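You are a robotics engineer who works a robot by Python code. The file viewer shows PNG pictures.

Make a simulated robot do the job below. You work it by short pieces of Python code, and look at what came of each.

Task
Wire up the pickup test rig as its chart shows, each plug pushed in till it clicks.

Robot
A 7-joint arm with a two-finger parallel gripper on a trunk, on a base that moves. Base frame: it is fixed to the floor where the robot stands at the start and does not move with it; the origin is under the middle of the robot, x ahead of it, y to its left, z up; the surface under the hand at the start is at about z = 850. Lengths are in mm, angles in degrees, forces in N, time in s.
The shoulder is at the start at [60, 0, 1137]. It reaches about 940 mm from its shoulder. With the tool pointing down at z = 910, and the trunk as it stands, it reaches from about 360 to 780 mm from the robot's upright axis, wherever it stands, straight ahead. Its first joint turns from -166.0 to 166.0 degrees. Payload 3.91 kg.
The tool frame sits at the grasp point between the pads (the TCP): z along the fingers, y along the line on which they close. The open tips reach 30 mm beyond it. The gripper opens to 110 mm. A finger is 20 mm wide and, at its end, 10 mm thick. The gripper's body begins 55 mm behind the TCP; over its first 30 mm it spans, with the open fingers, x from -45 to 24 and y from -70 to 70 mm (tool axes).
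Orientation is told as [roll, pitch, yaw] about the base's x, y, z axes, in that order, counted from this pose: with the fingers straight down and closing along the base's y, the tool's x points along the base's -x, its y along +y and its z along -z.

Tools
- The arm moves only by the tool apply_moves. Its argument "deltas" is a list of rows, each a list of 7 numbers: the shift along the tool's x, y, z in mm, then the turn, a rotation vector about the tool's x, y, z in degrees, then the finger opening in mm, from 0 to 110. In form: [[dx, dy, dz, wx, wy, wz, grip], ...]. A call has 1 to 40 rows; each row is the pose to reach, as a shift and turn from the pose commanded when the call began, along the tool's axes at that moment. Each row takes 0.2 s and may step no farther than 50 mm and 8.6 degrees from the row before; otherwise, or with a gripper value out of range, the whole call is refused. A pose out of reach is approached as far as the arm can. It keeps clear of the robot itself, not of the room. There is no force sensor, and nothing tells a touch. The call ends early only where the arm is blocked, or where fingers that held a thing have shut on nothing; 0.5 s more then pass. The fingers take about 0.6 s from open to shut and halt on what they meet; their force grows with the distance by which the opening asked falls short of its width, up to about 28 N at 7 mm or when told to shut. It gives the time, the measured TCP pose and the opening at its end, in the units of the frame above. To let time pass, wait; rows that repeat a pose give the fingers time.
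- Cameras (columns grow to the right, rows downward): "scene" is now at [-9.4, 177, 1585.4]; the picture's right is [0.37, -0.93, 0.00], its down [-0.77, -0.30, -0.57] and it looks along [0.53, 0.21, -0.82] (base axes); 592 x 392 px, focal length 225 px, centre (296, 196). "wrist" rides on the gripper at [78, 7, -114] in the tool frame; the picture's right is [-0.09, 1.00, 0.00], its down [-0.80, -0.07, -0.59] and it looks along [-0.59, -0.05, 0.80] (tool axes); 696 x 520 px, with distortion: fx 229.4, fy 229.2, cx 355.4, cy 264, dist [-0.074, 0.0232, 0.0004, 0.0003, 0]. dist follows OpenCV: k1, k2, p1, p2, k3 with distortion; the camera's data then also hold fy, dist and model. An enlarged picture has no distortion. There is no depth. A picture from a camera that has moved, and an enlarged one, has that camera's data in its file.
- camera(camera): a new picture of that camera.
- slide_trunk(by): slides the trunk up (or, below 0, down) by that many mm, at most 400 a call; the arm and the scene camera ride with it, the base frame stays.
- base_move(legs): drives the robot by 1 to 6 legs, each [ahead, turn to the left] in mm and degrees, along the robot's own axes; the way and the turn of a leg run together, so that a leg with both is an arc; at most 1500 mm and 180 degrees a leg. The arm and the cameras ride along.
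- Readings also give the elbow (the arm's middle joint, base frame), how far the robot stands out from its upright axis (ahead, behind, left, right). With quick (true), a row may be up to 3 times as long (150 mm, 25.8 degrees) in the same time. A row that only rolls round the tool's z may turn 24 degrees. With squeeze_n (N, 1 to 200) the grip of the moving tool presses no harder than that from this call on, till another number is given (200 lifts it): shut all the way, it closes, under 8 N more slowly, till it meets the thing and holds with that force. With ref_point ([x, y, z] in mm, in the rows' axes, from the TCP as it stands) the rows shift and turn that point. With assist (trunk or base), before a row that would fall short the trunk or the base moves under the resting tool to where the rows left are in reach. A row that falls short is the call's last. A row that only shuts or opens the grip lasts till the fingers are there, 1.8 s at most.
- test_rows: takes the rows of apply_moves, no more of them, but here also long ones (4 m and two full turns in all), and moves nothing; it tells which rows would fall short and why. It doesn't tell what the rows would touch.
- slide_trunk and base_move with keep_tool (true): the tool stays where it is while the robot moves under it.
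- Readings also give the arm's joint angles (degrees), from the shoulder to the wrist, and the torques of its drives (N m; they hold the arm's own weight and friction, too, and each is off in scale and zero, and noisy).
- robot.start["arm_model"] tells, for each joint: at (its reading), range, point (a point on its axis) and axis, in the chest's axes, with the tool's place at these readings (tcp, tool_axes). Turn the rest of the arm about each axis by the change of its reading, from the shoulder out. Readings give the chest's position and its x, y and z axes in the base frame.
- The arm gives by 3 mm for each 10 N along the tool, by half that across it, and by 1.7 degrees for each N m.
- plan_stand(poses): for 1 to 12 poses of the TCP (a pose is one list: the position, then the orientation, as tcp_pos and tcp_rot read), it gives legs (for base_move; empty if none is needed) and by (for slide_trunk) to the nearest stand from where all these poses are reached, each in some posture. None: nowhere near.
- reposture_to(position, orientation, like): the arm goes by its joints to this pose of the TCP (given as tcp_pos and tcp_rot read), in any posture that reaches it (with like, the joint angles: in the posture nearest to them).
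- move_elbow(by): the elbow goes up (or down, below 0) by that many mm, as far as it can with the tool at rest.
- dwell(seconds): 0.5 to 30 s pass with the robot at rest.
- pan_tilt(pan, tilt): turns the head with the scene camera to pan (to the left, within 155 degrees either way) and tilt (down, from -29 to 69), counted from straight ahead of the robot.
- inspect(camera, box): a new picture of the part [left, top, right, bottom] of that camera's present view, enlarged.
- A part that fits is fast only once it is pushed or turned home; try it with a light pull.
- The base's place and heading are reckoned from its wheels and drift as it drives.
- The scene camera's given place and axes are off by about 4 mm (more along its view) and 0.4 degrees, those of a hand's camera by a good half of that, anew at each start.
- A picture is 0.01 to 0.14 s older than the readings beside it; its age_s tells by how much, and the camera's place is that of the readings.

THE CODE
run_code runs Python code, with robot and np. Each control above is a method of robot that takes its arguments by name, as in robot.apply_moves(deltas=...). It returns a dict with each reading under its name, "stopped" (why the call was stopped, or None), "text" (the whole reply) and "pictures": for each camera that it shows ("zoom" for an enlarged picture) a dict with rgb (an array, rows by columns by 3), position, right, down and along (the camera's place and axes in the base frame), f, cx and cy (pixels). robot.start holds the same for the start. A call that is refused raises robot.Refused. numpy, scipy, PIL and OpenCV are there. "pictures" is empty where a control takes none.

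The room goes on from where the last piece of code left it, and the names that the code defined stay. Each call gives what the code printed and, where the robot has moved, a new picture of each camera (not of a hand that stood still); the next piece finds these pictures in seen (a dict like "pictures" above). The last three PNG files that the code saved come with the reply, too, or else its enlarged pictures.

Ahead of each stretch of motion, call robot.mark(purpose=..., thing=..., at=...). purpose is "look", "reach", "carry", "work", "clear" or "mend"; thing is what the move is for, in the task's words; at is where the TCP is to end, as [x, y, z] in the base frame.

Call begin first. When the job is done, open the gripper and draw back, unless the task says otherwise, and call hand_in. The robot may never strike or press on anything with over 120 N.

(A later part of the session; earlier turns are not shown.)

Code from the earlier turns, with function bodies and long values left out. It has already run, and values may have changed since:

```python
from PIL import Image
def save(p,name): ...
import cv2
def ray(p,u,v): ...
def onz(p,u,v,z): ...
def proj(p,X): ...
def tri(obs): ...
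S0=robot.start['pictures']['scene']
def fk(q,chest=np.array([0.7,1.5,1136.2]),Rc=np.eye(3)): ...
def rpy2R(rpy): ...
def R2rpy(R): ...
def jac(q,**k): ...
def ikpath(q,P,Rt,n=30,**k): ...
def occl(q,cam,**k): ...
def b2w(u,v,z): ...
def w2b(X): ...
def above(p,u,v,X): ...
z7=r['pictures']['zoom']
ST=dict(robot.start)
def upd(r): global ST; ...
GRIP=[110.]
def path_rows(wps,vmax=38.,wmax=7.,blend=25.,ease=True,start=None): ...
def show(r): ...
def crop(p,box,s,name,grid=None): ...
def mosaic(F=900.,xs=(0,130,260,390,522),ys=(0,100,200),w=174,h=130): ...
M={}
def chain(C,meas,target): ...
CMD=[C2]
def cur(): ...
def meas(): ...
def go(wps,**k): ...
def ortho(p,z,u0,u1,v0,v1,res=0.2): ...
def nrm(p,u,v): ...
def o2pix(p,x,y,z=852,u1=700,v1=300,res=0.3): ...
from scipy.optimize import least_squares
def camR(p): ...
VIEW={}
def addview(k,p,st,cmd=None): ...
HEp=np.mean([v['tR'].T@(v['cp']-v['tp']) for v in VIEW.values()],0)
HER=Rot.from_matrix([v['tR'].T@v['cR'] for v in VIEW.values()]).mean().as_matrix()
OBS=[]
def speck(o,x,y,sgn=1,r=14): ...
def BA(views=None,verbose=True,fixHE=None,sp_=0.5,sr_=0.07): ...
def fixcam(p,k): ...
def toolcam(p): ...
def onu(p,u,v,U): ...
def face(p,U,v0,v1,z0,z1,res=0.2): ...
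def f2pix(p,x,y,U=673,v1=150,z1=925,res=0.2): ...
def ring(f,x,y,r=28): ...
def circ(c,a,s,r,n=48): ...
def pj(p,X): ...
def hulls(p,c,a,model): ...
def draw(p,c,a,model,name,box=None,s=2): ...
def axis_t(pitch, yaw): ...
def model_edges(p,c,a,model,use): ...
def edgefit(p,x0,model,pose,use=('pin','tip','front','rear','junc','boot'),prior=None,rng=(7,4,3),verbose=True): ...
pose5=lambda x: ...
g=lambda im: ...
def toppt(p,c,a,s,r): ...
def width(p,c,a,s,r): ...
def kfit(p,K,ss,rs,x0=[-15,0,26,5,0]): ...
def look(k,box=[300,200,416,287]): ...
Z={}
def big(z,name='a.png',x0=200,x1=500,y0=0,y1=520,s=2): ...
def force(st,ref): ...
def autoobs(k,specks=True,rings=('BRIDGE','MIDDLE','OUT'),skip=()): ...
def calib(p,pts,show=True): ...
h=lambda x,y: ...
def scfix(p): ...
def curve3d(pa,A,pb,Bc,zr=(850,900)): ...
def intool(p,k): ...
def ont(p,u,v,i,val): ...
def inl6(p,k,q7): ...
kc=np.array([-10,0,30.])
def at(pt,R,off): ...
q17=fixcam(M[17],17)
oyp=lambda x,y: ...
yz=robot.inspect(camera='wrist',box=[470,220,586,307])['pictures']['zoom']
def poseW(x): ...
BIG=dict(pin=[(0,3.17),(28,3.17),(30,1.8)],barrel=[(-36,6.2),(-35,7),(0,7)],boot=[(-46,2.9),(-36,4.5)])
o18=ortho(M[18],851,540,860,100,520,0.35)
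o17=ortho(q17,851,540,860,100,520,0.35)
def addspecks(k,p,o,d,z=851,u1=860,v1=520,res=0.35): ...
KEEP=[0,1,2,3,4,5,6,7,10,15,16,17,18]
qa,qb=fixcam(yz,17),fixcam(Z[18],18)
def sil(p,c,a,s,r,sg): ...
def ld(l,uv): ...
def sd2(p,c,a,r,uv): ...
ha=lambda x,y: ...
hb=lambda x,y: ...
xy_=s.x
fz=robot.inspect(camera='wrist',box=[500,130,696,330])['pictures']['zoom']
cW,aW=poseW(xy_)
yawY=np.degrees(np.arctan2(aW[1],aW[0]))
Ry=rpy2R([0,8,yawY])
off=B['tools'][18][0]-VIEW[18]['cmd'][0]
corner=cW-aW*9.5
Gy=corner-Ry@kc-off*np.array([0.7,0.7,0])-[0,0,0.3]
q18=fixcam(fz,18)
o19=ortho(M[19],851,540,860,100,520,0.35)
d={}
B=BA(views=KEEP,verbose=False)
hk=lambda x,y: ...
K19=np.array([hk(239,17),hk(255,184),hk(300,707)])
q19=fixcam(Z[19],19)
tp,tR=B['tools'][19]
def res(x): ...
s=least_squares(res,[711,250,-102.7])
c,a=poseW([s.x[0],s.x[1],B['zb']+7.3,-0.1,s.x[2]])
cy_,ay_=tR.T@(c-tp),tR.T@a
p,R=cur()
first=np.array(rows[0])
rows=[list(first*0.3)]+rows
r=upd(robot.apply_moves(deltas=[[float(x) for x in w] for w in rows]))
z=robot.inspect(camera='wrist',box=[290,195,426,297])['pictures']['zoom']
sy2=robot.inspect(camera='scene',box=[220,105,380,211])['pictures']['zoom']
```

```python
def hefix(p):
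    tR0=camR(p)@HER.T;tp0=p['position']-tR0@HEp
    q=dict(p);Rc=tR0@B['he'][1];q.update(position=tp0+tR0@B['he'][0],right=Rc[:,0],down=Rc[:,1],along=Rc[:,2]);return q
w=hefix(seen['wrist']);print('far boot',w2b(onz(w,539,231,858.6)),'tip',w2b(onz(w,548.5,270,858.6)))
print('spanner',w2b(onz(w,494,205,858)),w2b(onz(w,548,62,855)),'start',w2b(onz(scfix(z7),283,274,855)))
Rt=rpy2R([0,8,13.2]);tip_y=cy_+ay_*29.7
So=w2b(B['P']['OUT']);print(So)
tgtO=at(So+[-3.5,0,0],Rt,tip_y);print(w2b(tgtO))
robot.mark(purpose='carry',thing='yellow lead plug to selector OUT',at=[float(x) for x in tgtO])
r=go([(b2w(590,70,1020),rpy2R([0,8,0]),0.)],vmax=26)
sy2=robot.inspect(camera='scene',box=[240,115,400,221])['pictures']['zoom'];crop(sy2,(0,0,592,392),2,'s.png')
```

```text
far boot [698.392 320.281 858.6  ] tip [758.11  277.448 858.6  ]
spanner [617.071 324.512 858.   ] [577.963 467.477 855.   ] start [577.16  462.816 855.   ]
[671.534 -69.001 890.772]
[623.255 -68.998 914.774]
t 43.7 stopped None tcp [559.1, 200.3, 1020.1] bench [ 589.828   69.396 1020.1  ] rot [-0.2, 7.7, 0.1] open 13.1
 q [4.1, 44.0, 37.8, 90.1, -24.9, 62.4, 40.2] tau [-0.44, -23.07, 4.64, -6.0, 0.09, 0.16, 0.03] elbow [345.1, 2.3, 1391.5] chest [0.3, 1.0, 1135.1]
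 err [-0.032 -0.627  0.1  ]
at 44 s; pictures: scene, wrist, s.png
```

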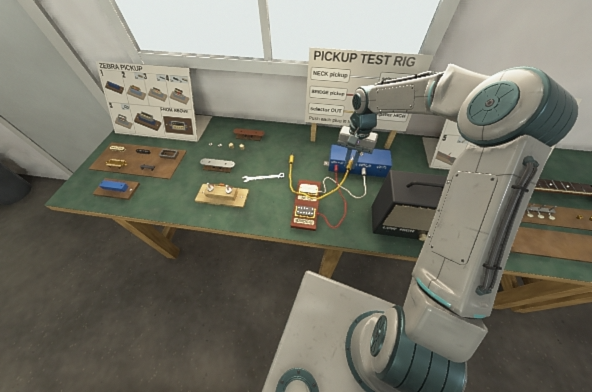

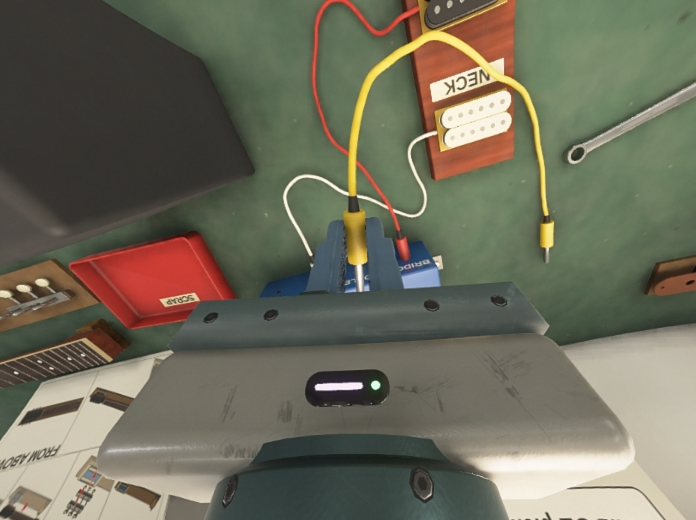

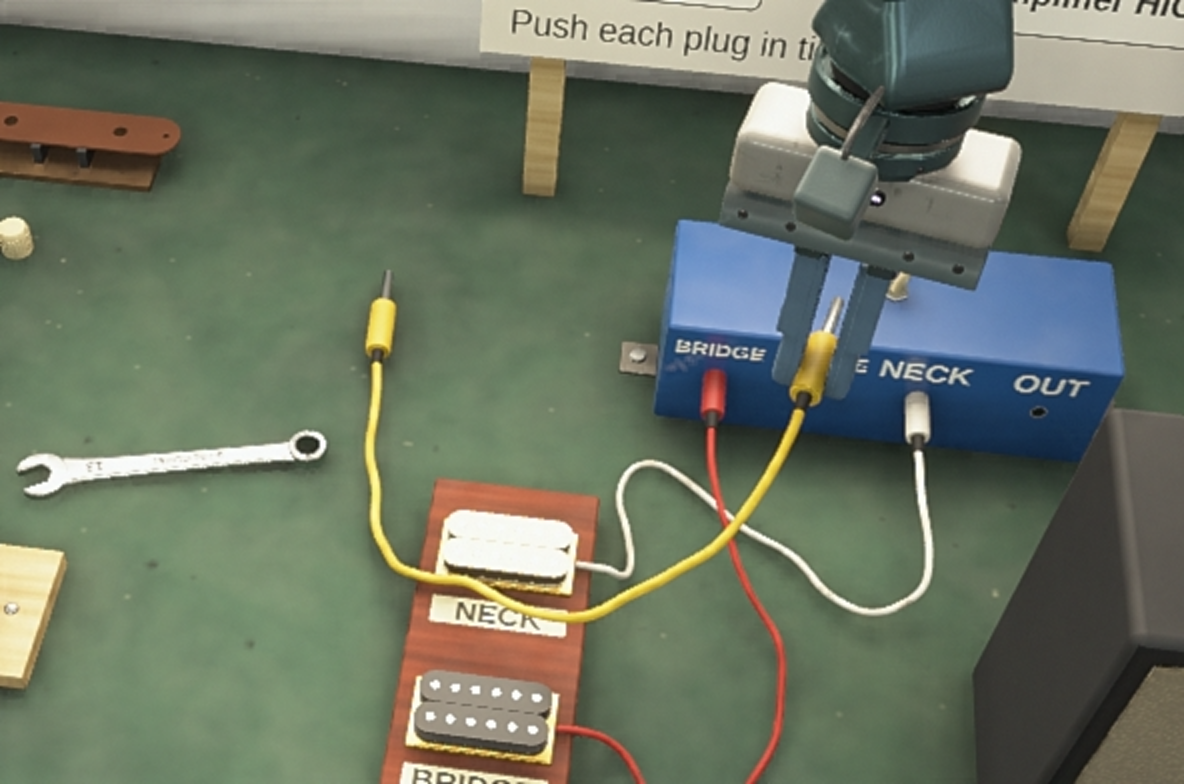

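```python
r=go([(b2w(626,-30,1018),Rt,0.),(b2w(624,-69,990),Rt,0.),(tgtO,Rt,0.)],vmax=22,blend=25)
z=look(20,[290,195,426,297]);o,f=autoobs(20,rings=('MIDDLE',),skip=('t_j',))
print([o_[1] for o_ in OBS if o_[0]==20])
Image.fromarray(np.hstack([big(Z[19],None),big(z,None)])).save('a.png')
o20=ortho(hefix(M[20]),851.3,500,720,-170,250,0.3);f20=face(hefix(M[20]),671.8,-120,160,840,925)
Image.fromarray(np.vstack([o20[:,:1400],f20[:,:1400]])).save('o.png')
sy2=robot.inspect(camera='scene',box=[260,115,420,221])['pictures']['zoom'];crop(sy2,(0,0,592,392),2,'s.png')
```

```text
t 46.7 stopped None tcp [621.6, 72.4, 913.7] bench [621.955 -69.285 913.7  ] rot [0.0, 8.1, 13.3] open 13.1
 q [13.7, 57.6, 34.6, 83.4, -34.9, 58.6, 17.7] tau [-0.04, -25.8, 5.1, -5.71, -0.07, 0.17, -0.04] elbow [391.2, -57.3, 1315.5] chest [0.1, 0.4, 1136.8]
 err [-1.202 -0.572 -1.074]
['MIDDLE', 't_b', 't_c', 't_e', 't_h', 't_i']
at 47 s; pictures: scene, wrist, a.png, o.png, s.png
```

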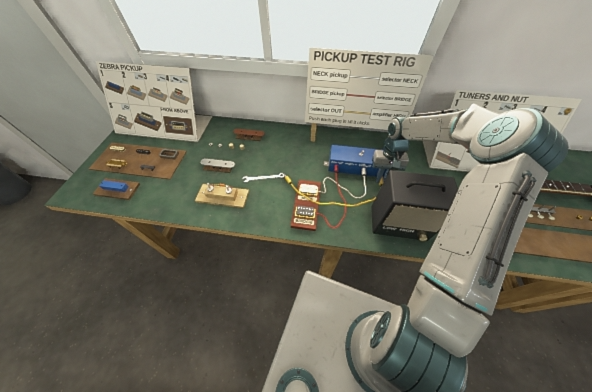

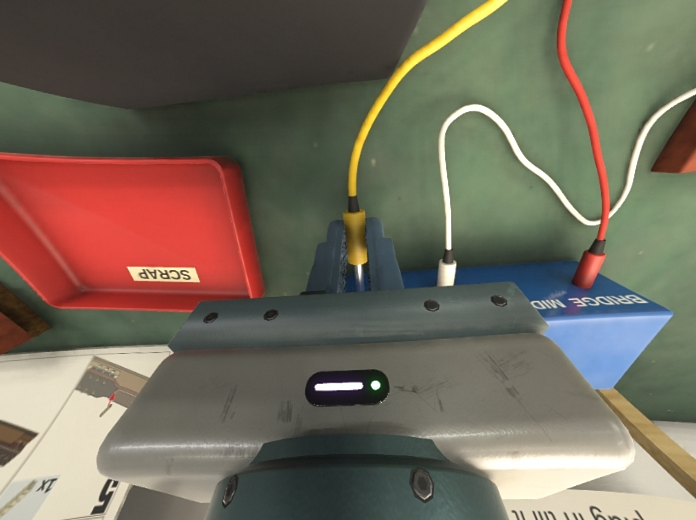

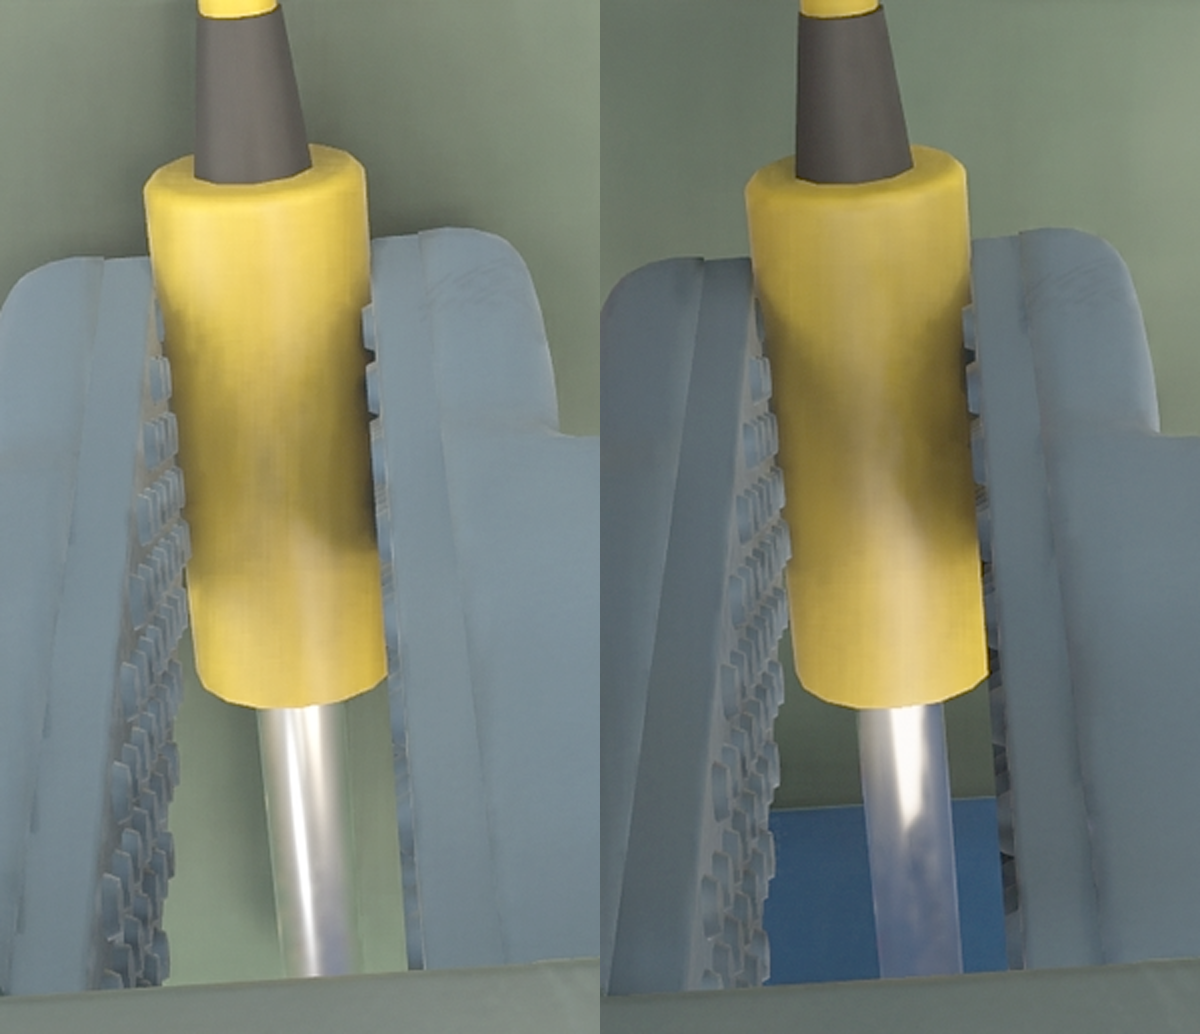

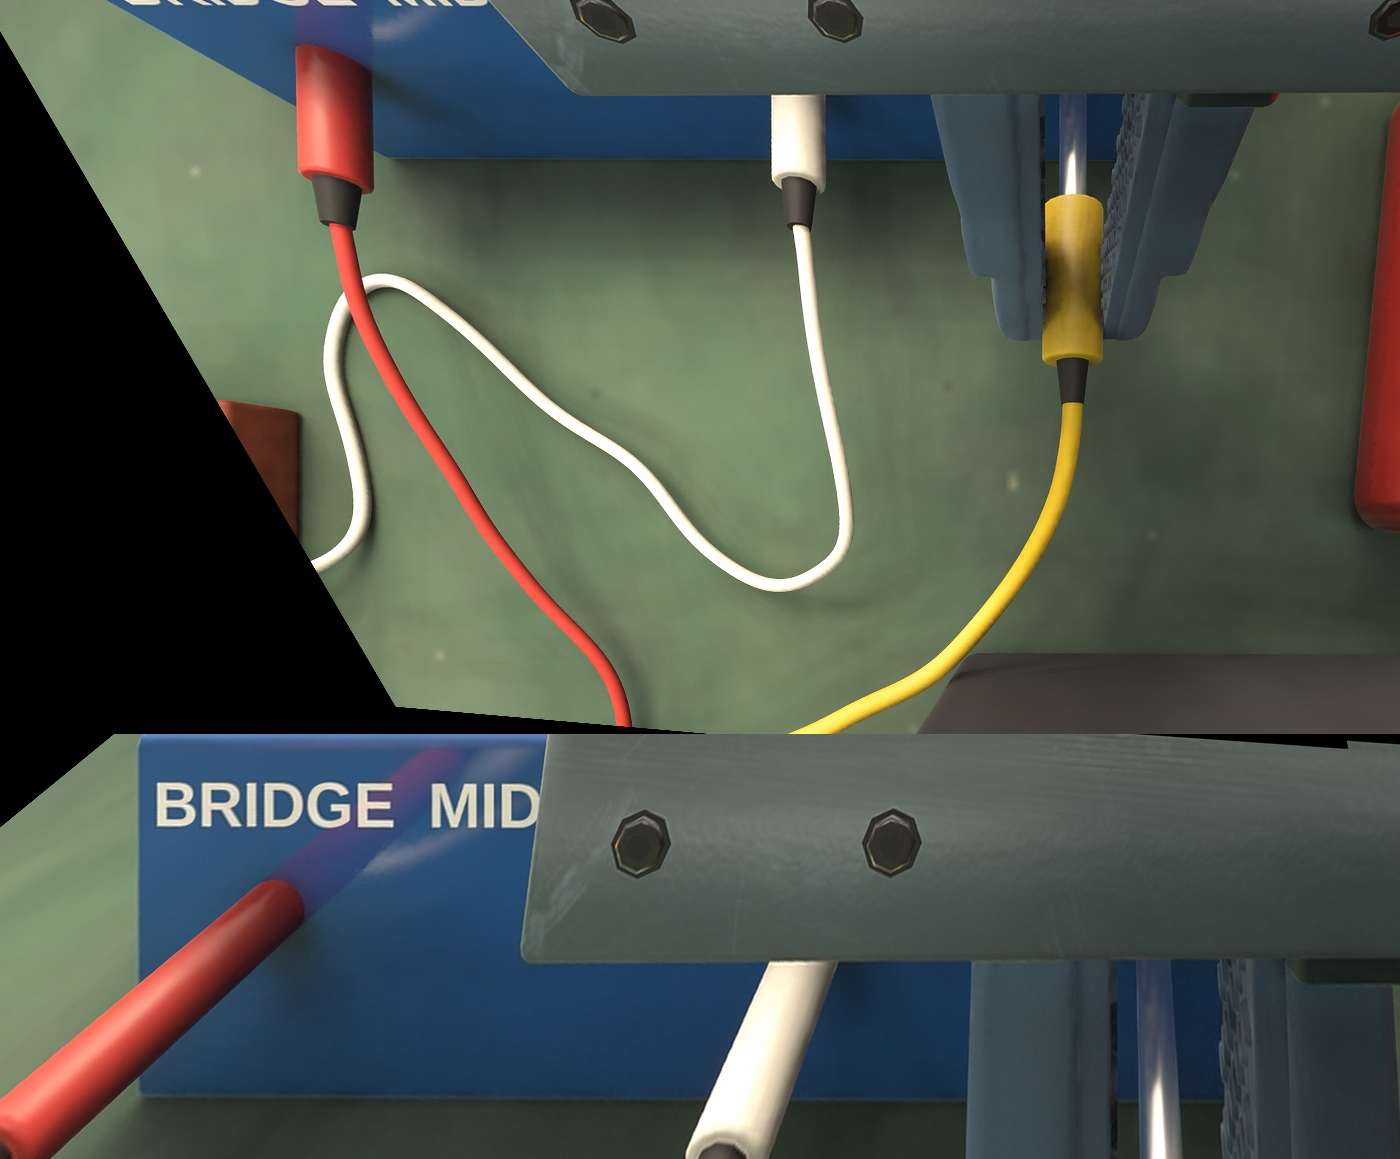

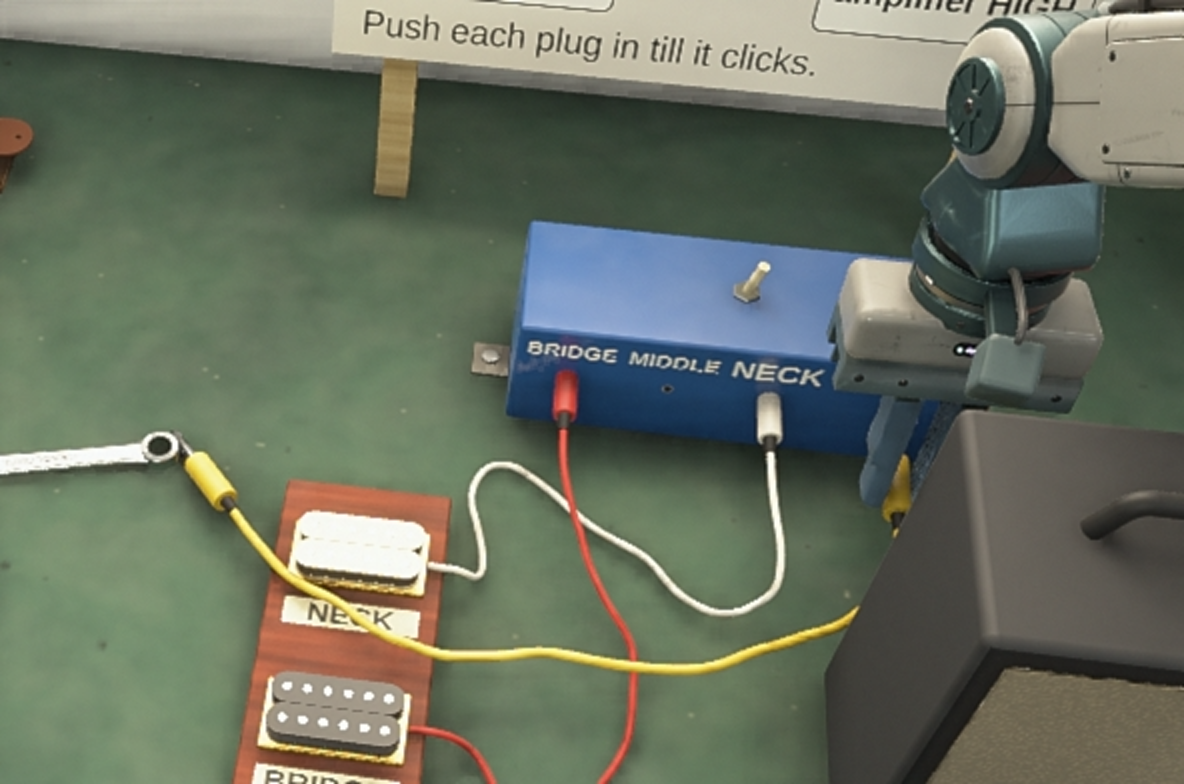

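```python
OBS[:]=[o_ for o_ in OBS if not(o_[0]==20 and o_[1]=='MIDDLE')]
def match(a,b,x,y,r=30,s=14):
    ga,gb=[i[...,0].astype(np.float32) for i in (a,b)]
    T=ga[y-r:y+r+1,x-r:x+r+1];Rm=cv2.matchTemplate(gb[y-r-s:y+r+s+1,x-r-s:x+r+s+1],T,cv2.TM_CCOEFF_NORMED)
    j,i=np.unravel_index(Rm.argmax(),Rm.shape)
    if not(0<i<2*s and 0<j<2*s): return None
    dx=(Rm[j,i-1]-Rm[j,i+1])/(2*(Rm[j,i-1]-2*Rm[j,i]+Rm[j,i+1]));dy=(Rm[j-1,i]-Rm[j+1,i])/(2*(Rm[j-1,i]-2*Rm[j,i]+Rm[j+1,i]))
    return x+i-s+dx,y+j-s+dy,Rm.max()
FQ={k:hefix(M[k]) for k in (5,6,10,20)};FI={k:face(FQ[k],671.8,-120,160,840,925) for k in FQ}
for n,(x,y) in dict(x1=(185,72),x2=(270,72),x3=(365,72),x4=(460,72)).items():
    OBS.append((5,n,*nrm(FQ[5],*f2pix(FQ[5],x,y,671.8,160)),0.0004))
    for k in (6,10,20):
        m=match(FI[5],FI[k],x,y)
        if m and m[2]>0.8: OBS.append((k,n,*nrm(FQ[k],*f2pix(FQ[k],m[0],m[1],671.8,160)),0.0004))
        else: print('no',n,k,m)
KEEP.append(20);B=BA(views=KEEP)
tp,tR=B['tools'][20];print('tip',w2b(tp+tR@tip_y),'axis',w2b(tR@ay_),'socket',w2b(B['P']['OUT']))
```

```text
HE [-1.236  0.509  1.009  0.023  0.079  0.052] bench 851.1650996735005 +- 0.6187889912622916 pad 1.0692519035620582 rms 0.31218344831382255
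 view 0 [-0.017  0.285 -0.172  0.02   0.027  0.077] tool [ 228.887  343.503 1238.608] vs cmd [-0.413  0.203 -0.192]
 view 1 [ 0.875  0.206  0.298  0.044 -0.048 -0.031] tool [495.884 138.308 999.047] vs cmd [-0.551  1.022 -0.487]
 view 2 [-0.025  0.405  0.202 -0.025  0.005 -0.042] tool [552.311 170.626 916.466] vs cmd [-0.758  0.208  0.464]
 view 3 [-0.757 -0.116 -0.114 -0.03   0.035  0.037] tool [554.423 170.4   882.619] vs cmd [-0.423  0.028  0.319]
 view 4 [-0.043  0.402  0.265 -0.004 -0.036 -0.048] tool [604.312 136.967 935.262] vs cmd [-0.472  0.42   0.262]
 view 5 [-0.215 -0.756 -0.641  0.066  0.065 -0.061] tool [628.876 141.167 919.243] vs cmd [-1.099  0.342  0.249]
 view 6 [ 0.243  0.221  0.389 -0.047 -0.02   0.04 ] tool [640.122 143.65  920.189] vs cmd [-3.493 -0.325  0.295]
 view 7 [ 0.295 -0.577  0.115 -0.082  0.073 -0.013] tool [644.636 144.637 920.09 ] vs cmd [-5.504 -0.849  0.606]
 view 10 [-0.017 -0.672 -0.004  0.175 -0.157 -0.023] tool [644.726 144.794 919.554] vs cmd [ 1.329  0.806 -0.015]
 view 15 [ 0.448 -0.579 -0.065  0.001  0.01   0.088] tool [598.286 247.252 913.247] vs cmd [-1.161  0.155 -0.059]
 view 16 [-0.22  -0.241 -0.593 -0.035 -0.019 -0.018] tool [615.386 250.767 914.4  ] vs cmd [-6.748 -1.157  1.277]
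 view 17 [-0.224 -0.222 -0.539 -0.067  0.019 -0.012] tool [615.383 250.77  914.495] vs cmd [ 0.705  0.589 -0.033]
 view 18 [-0.07   0.194 -0.015  0.002  0.025  0.005] tool [633.947 414.808 904.528] vs cmd [-1.071 -0.936 -0.272]
 view 19 [-0.648  0.412  0.468  0.005 -0.004  0.004] tool [636.687 418.485 882.358] vs cmd [-1.086 -0.704 -0.642]
 view 20 [ 0.405  1.03   0.259  0.034  0.015 -0.009] tool [622.095  72.76  914.454] vs cmd [-0.707 -0.212 -0.32 ]
tip [667.289 -68.937 890.436] axis [ 1.     0.001 -0.002] socket [671.431 -69.164 890.854]
at 47 s; pictures: none, as the robot has not moved
```

```python
p,R=cur();ref=M[20]['st'];dv,dz=-0.25,0.15
robot.mark(purpose='work',thing='push yellow plug into selector OUT',at=[float(x) for x in p+b2w(34,dv,dz)])
r=go([(p+b2w(2.5,dv,dz),R,0.),(p+b2w(11,dv,dz),R,0.)],vmax=4,blend=1)
F=force(ST,ref);print('force',F)
pv=cy_+ay_*10
if F[0]<9:
    R2=rpy2R([0,7.2,13.2])
    r=go([(p+R@pv-R2@pv+b2w(39.8,dv,dz),R2,0.)],vmax=5);print('force',force(ST,ref))
z=look(21,[290,195,426,297]);o,f=autoobs(21,rings=('MIDDLE',),skip=('t_j',))
def textobs(k):
    q=hefix(M[k]);fi=face(q,671.8,-120,160,840,925)
    for n,(x,y) in dict(x1=(185,72),x2=(270,72),x3=(365,72),x4=(460,72)).items():
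        m=match(FI[5],fi,x,y,s=20)
        if m and m[2]>0.8: OBS.append((k,n,*nrm(q,*f2pix(q,m[0],m[1],671.8,160)),0.0004))
textobs(21);print([o_[1] for o_ in OBS if o_[0]==21])
B=BA(views=KEEP+[21],verbose=False)
tp,tR=B['tools'][21];print('front',w2b(tp+tR@cy_),'axis',w2b(tR@ay_),'socket',w2b(B['P']['OUT']),'tcp',w2b(tp))
Image.fromarray(np.hstack([big(Z[20],None),big(z,None)])).save('a.png')
```

```text
t 48.8 stopped None tcp [633.1, 74.6, 914.7] bench [633.655 -69.729 914.7  ] rot [0.0, 8.1, 13.3] open 13.1
 q [12.9, 58.8, 34.5, 80.4, -34.7, 60.2, 16.9] tau [-0.33, -25.77, 4.93, -5.54, -0.01, 0.05, -0.02] elbow [398.7, -57.5, 1307.4] chest [0.0, 0.5, 1136.9]
 err [-0.476 -0.603 -0.224]
force [ 0.321  0.355 -0.87 ]
t 50.7 stopped None tcp [655.3, 79.9, 914.7] bench [656.478 -69.558 914.7  ] rot [-0.2, 8.0, 13.2] open 13.1
 q [10.8, 61.7, 34.0, 73.4, -34.3, 63.4, 15.3] tau [-1.48, -28.02, 6.1, -11.12, -0.85, -3.29, -0.1] elbow [405.9, -45.3, 1290.6] chest [-1.4, 0.6, 1136.3]
 err [-6.015 -1.706  0.129]
force [15.269  0.232 -2.342]
['MIDDLE', 't_e', 't_h', 't_i', 'x1', 'x2', 'x3', 'x4']
front [671.549 -69.024 891.055] axis [1.    0.001 0.001] socket [671.52  -69.153 890.823] tcp [656.419 -68.987 914.989]
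at 51 s; pictures: scene, wrist, a.png
```

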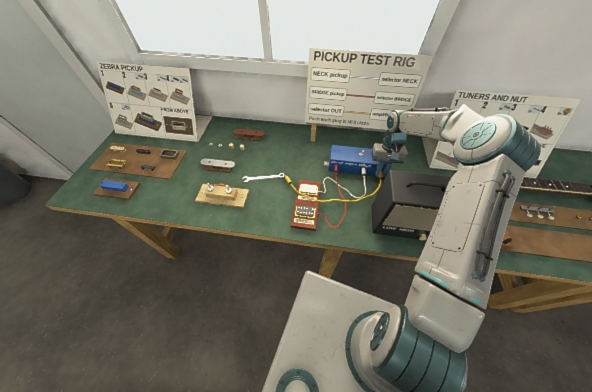

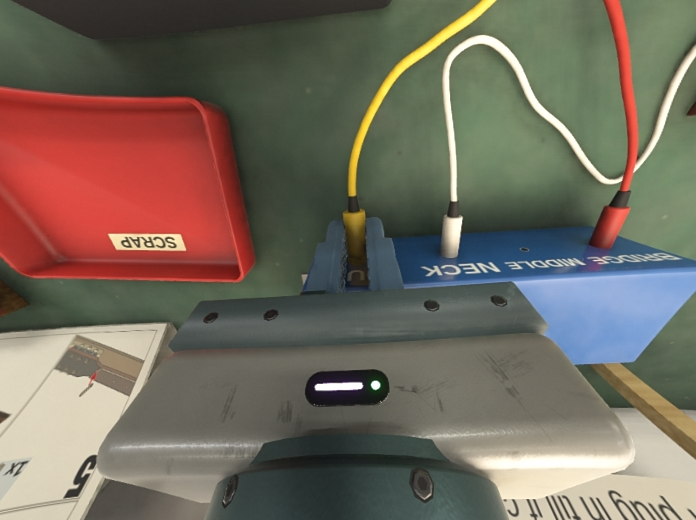

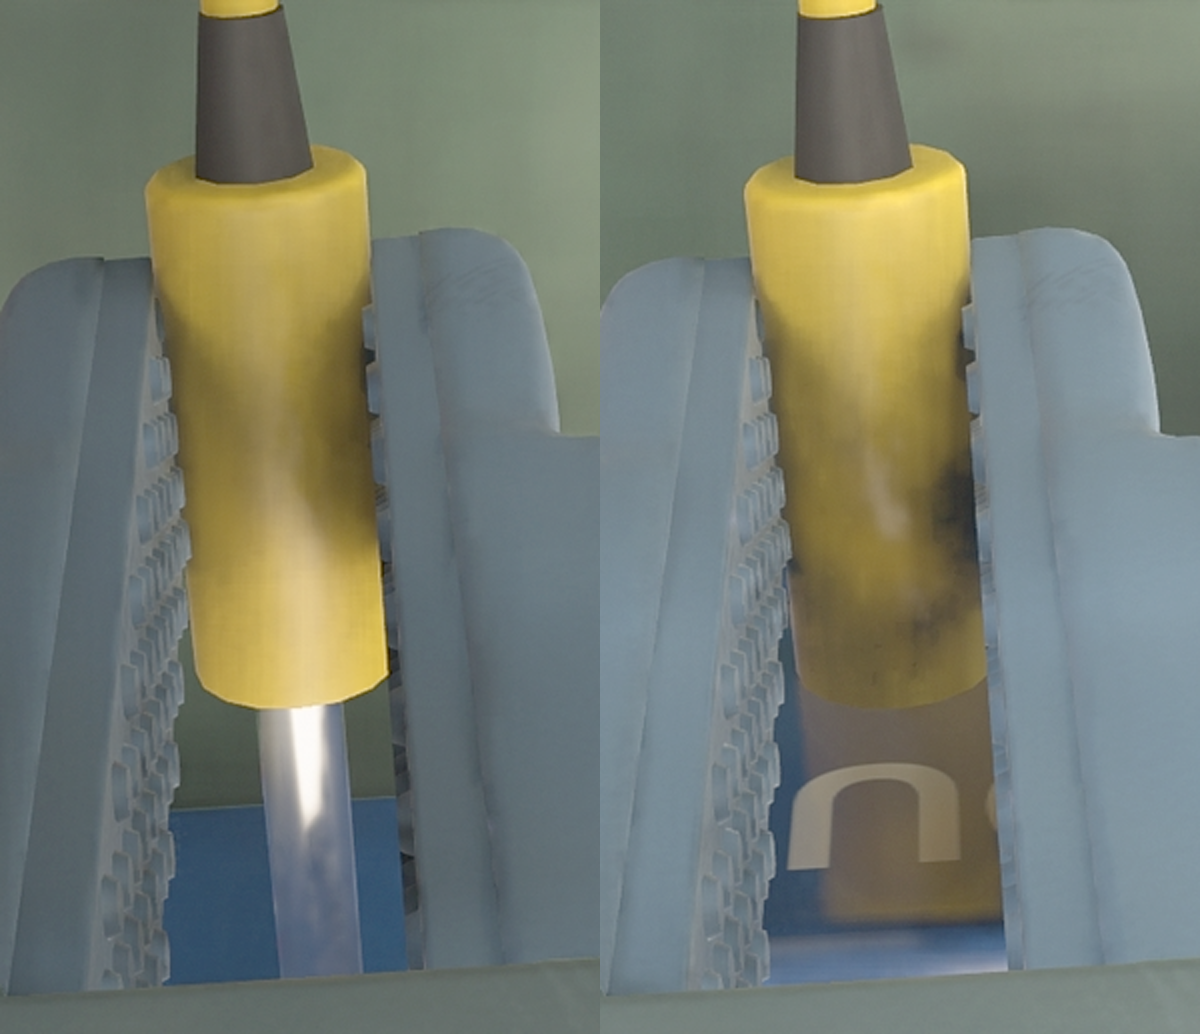

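```python
p,R=cur();tp,tR=B['tools'][21];off=B['tools'][20][0]-VIEW[20]['cmd'][0]
R2=rpy2R([0,8.3,13.2]);p2=tp+tR@pv-R2@pv-off+b2w(-2.6,0,0);print(w2b(p2-p))
robot.mark(purpose='work',thing='light pull on the plug in selector OUT',at=[float(x) for x in p2])
r=go([(p2,R2,0.)],vmax=4);print('force',force(ST,ref))
z=look(22,[290,195,426,297]);o,f=autoobs(22,rings=('MIDDLE',),skip=('t_j',));textobs(22);B=BA(views=KEEP+[21,22],verbose=False)
for k in (21,22):
    tp,tR=B['tools'][k];print('front',w2b(tp+tR@cy_))
Image.fromarray(np.hstack([big(Z[21],None),big(z,None)])).save('a.png')
zz=robot.inspect(camera='wrist',box=[420,170,650,300])['pictures']['zoom'];crop(zz,(0,0,696,517),2,'w.png')
sy3=robot.inspect(camera='scene',box=[240,150,338,215])['pictures']['zoom'];crop(sy3,(0,0,592,392),2,'s.png')
```

```text
[-8.079  0.247  0.859]
t 51.8 stopped None tcp [655.2, 79.9, 914.7] bench [656.381 -69.536 914.7  ] rot [-0.2, 8.0, 13.2] open 13.1
 q [11.0, 61.2, 33.9, 74.2, -34.2, 63.0, 15.4] tau [0.37, -26.02, 4.56, -4.23, 0.12, 1.1, -0.01] elbow [405.3, -48.0, 1291.6] chest [2.1, 0.6, 1136.3]
 err [ 1.813 -0.129 -0.731]
force [-4.099 -0.227  0.927]
front [671.618 -69.011 891.065]
front [671.578 -69.025 891.061]
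at 52 s; pictures: scene, wrist, a.png, w.png, s.png
```

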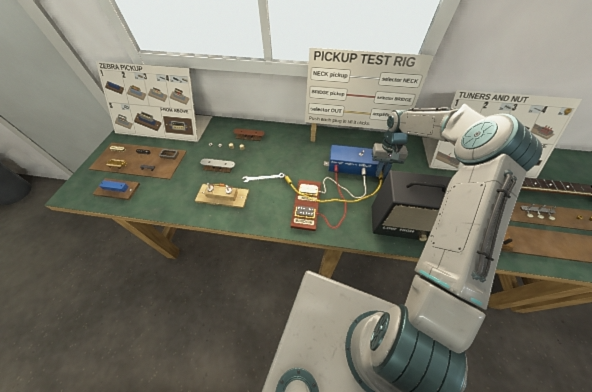

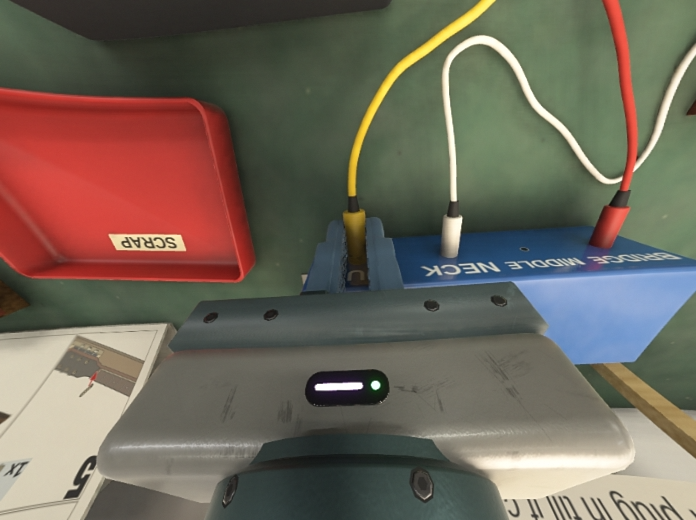

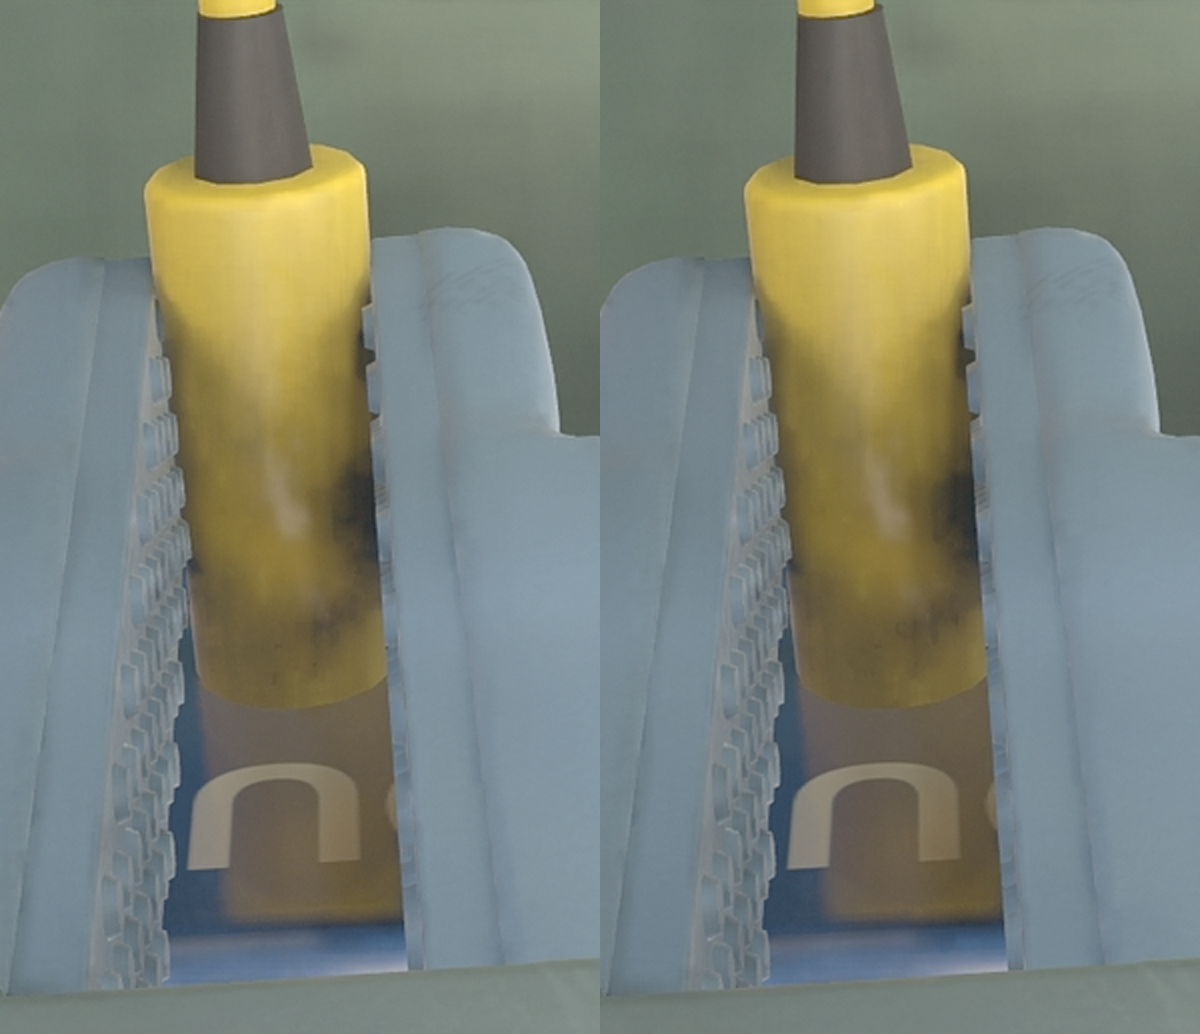

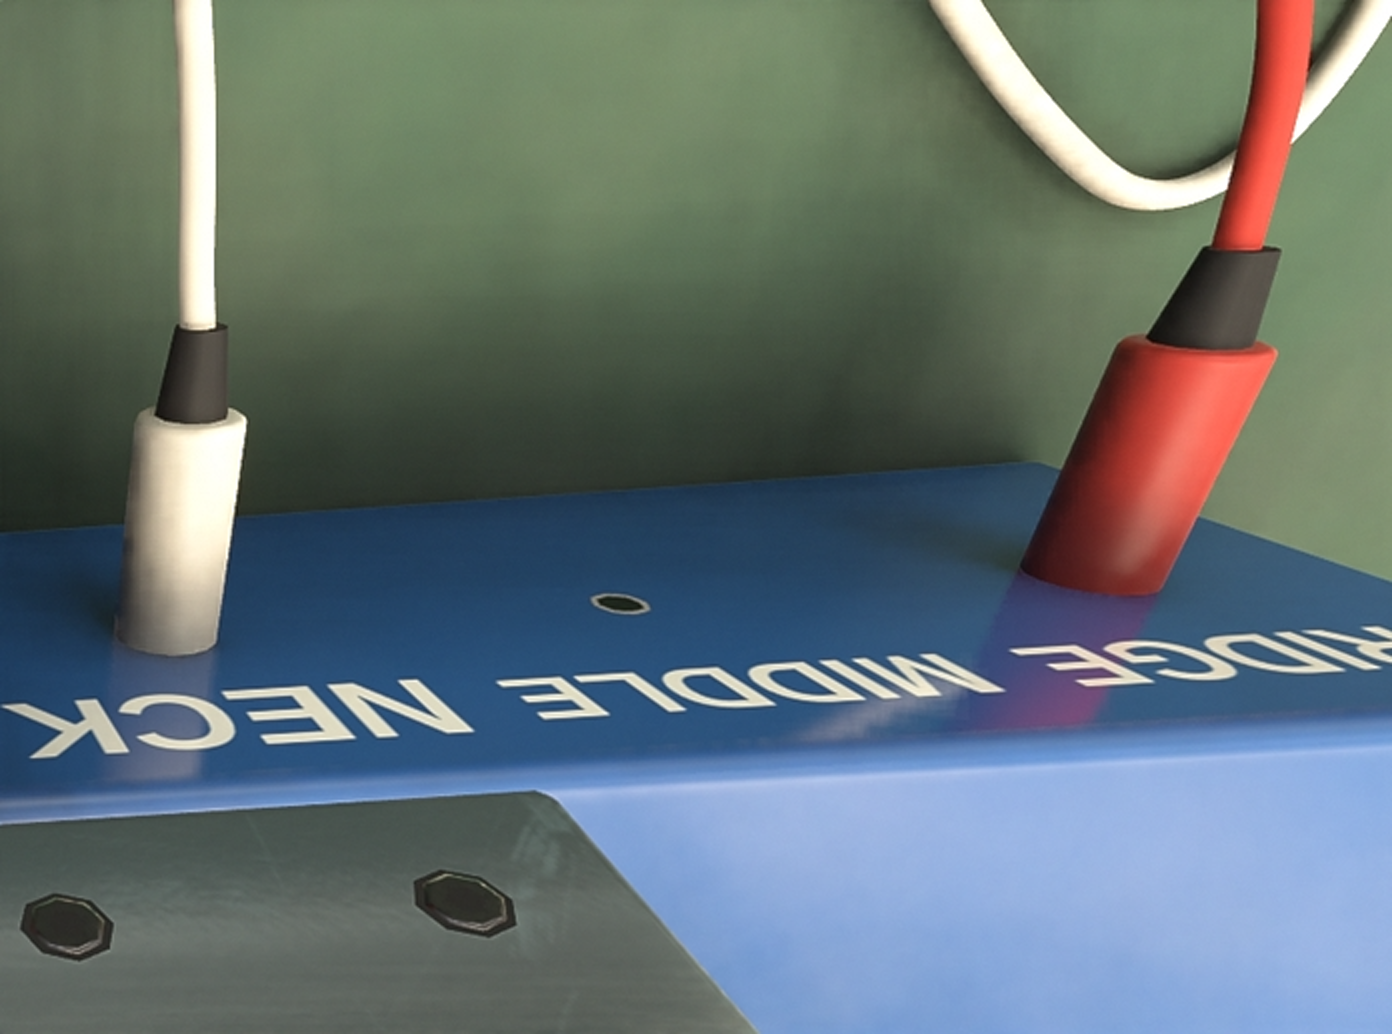

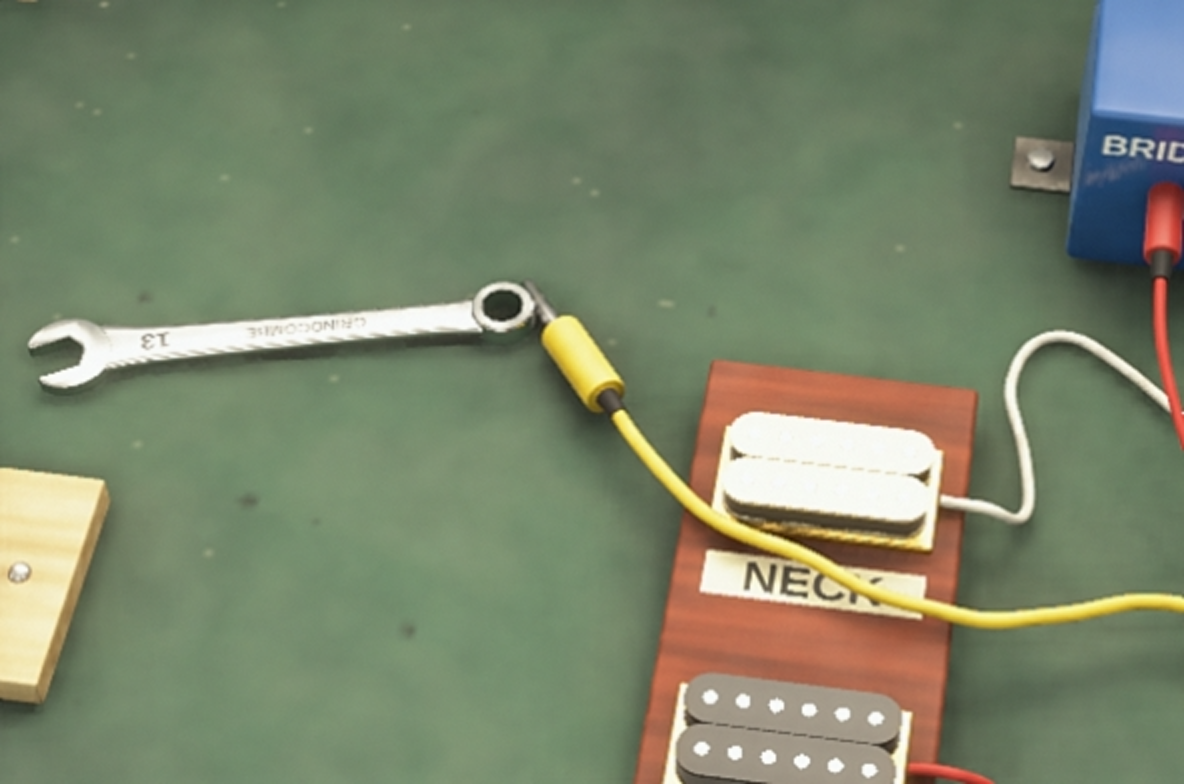

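```python
P=B['P']
sy3c,_=calib(sy3,[(P['t_a'],h(665,303)),(P['t_e'],h(900,247)),(P['t_l'],h(577,181)),(P['t_m'],h(594,192))])
for zt,zb_ in [(858.6,858.6),(856,862),(854.5,866)]:
    a_,b_=w2b(onz(sy3c,*h(527,284),zt)),w2b(onz(sy3c,*h(617,411),zb_));print(a_,b_,np.linalg.norm(a_-b_),np.degrees(np.arctan2(*(a_-b_)[1::-1])))
print('chest corner',onz(scfix(S0),303,272,976))
Rh=rpy2R([0,-26,13])
for ch in (0,-60,-100,-140):
    k=dict(chest=np.array([ch,0.5,1136.]))
    q=ikpath(ST['joint angles'],b2w(580,285,900),rpy2R([0,-20,46]),**k);q1=q.copy()
    q=ikpath(q,b2w(340,50,1000),Rh,**k);q2=q.copy();q=ikpath(q,b2w(335,-136,902),Rh,**k);print(ch,q1,q2,q,w2b(fk(q,**k)[2][3]))
print(robot.plan_stand(poses=[[float(x) for x in b2w(330,-136,902)]+[0,-26,13],[float(x) for x in b2w(380,-136,902)]+[0,-26,13],[float(x) for x in b2w(335,-20,950)]+[0,-26,13]])['text'])
```

```text
calib [ 2.984 -0.808 -4.535  0.309  0.194 -0.147] res [ 0.5 -0.1 -0.4  0.3 -0.4 -0.4  0.2  0.3]
[628.11  319.282 858.6  ] [577.943 279.485 858.6  ] 64.03471161355972 38.4244212419335
[630.246 319.808 856.   ] [575.385 278.984 862.   ] 68.64678050797856 36.654737043426074
[631.479 320.112 854.5  ] [572.376 278.394 866.   ] 73.25184047577675 35.21700326934796
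chest corner [158.336 226.277 976.   ]
0 [-22.593  51.397  27.404  98.886 -56.976  21.528  42.509] [-99.189  14.753 -71.914 159.308 -34.326 -11.093  53.183] [-32.663  52.481 -55.773 155.771 -54.18  -61.743  35.82 ] [ 364.964   63.17  1350.691]
-60 [-17.057  57.585  32.759  87.953 -53.11   28.127  30.699] [-69.987  15.277 -48.96  150.664 -43.984  -9.191  56.733] [-29.439  46.891 -49.539 146.38  -56.722 -49.661  41.642] [ 290.269   55.991 1377.9  ]
-100 [-14.971  62.005  35.557  79.474 -50.798  32.753  23.218] [-51.922  16.415 -33.485 144.494 -51.101  -6.699  60.688] [-24.04   43.587 -42.349 139.812 -58.955 -41.277  44.36 ] [ 242.882   38.374 1392.102]
-140 [-14.103  66.751  37.939  69.635 -48.581  37.736  15.761] [-32.492  18.068 -15.388 138.036 -56.576  -2.543  62.951] [-15.324  40.767 -31.568 132.988 -61.657 -31.94   46.133] [ 195.139    9.597 1402.887]
legs: [[-150.0, 0.0]]
by: 0.0
at 52 s; pictures: scene, wrist
```

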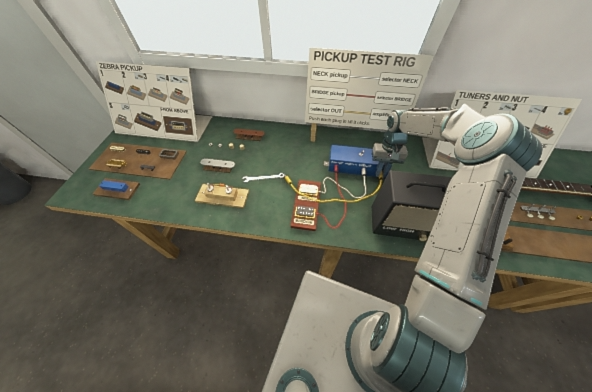

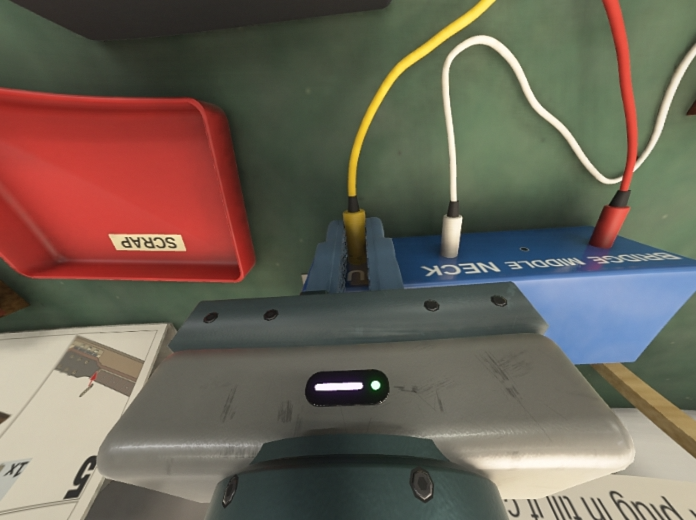

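```python
p,R=cur()
robot.mark(purpose='clear',thing='plug in selector OUT',at=[float(x) for x in p+b2w(-6,0,50)])
r=upd(robot.apply_moves(deltas=[[0,0,0,0,0,0,27]]));GRIP[0]=27.
cW,aW=poseW([607.3,303.1,859.8,-10,35.2])
Rg=rpy2R([0,-16,48.2]);cf_t=np.array([-18.5,0,30.5])
G4=cW-Rg@cf_t;print(w2b(G4),w2b(G4+Rg@np.array([10,0,30.])))
robot.mark(purpose='reach',thing='yellow lead, other plug',at=[float(x) for x in G4])
pre=G4+[0,0,24]
r=go([(p+b2w(-6,0,55),R,27.),(b2w(635,40,985),rpy2R([0,2,20]),27.),(G4+[0,0,75]+b2w(0,-15,0),Rg,27.),(pre,Rg,27.)],vmax=34,blend=35)
z=look(23,[290,190,426,292])
draw(hefix(z),cW,aW,BIG,'a.png',(150,0,550,517),2)
o23=ortho(hefix(M[23]),851.2,450,770,100,520,0.35);Image.fromarray(o23).save('o.png')
sy4=robot.inspect(camera='scene',box=[240,150,338,215])['pictures']['zoom'];crop(sy4,(0,0,592,392),2,'s.png')
```

```text
[585.899 288.003 884.019] [584.801 287.229 852.425]
t 56.1 stopped None tcp [503.8, 412.0, 907.2] bench [583.567 288.11  907.2  ] rot [-0.1, -15.7, 48.1] open 27.0
 q [-18.7, 54.1, 34.4, 94.6, -53.1, 30.7, 33.9] tau [0.23, -24.57, 5.18, -5.08, -0.17, -0.29, 0.03] elbow [363.0, 124.5, 1334.2] chest [-0.5, -0.5, 1137.1]
 err [-2.296 -0.42  -0.819]
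at 56 s; pictures: scene, wrist, a.png, o.png, s.png
```

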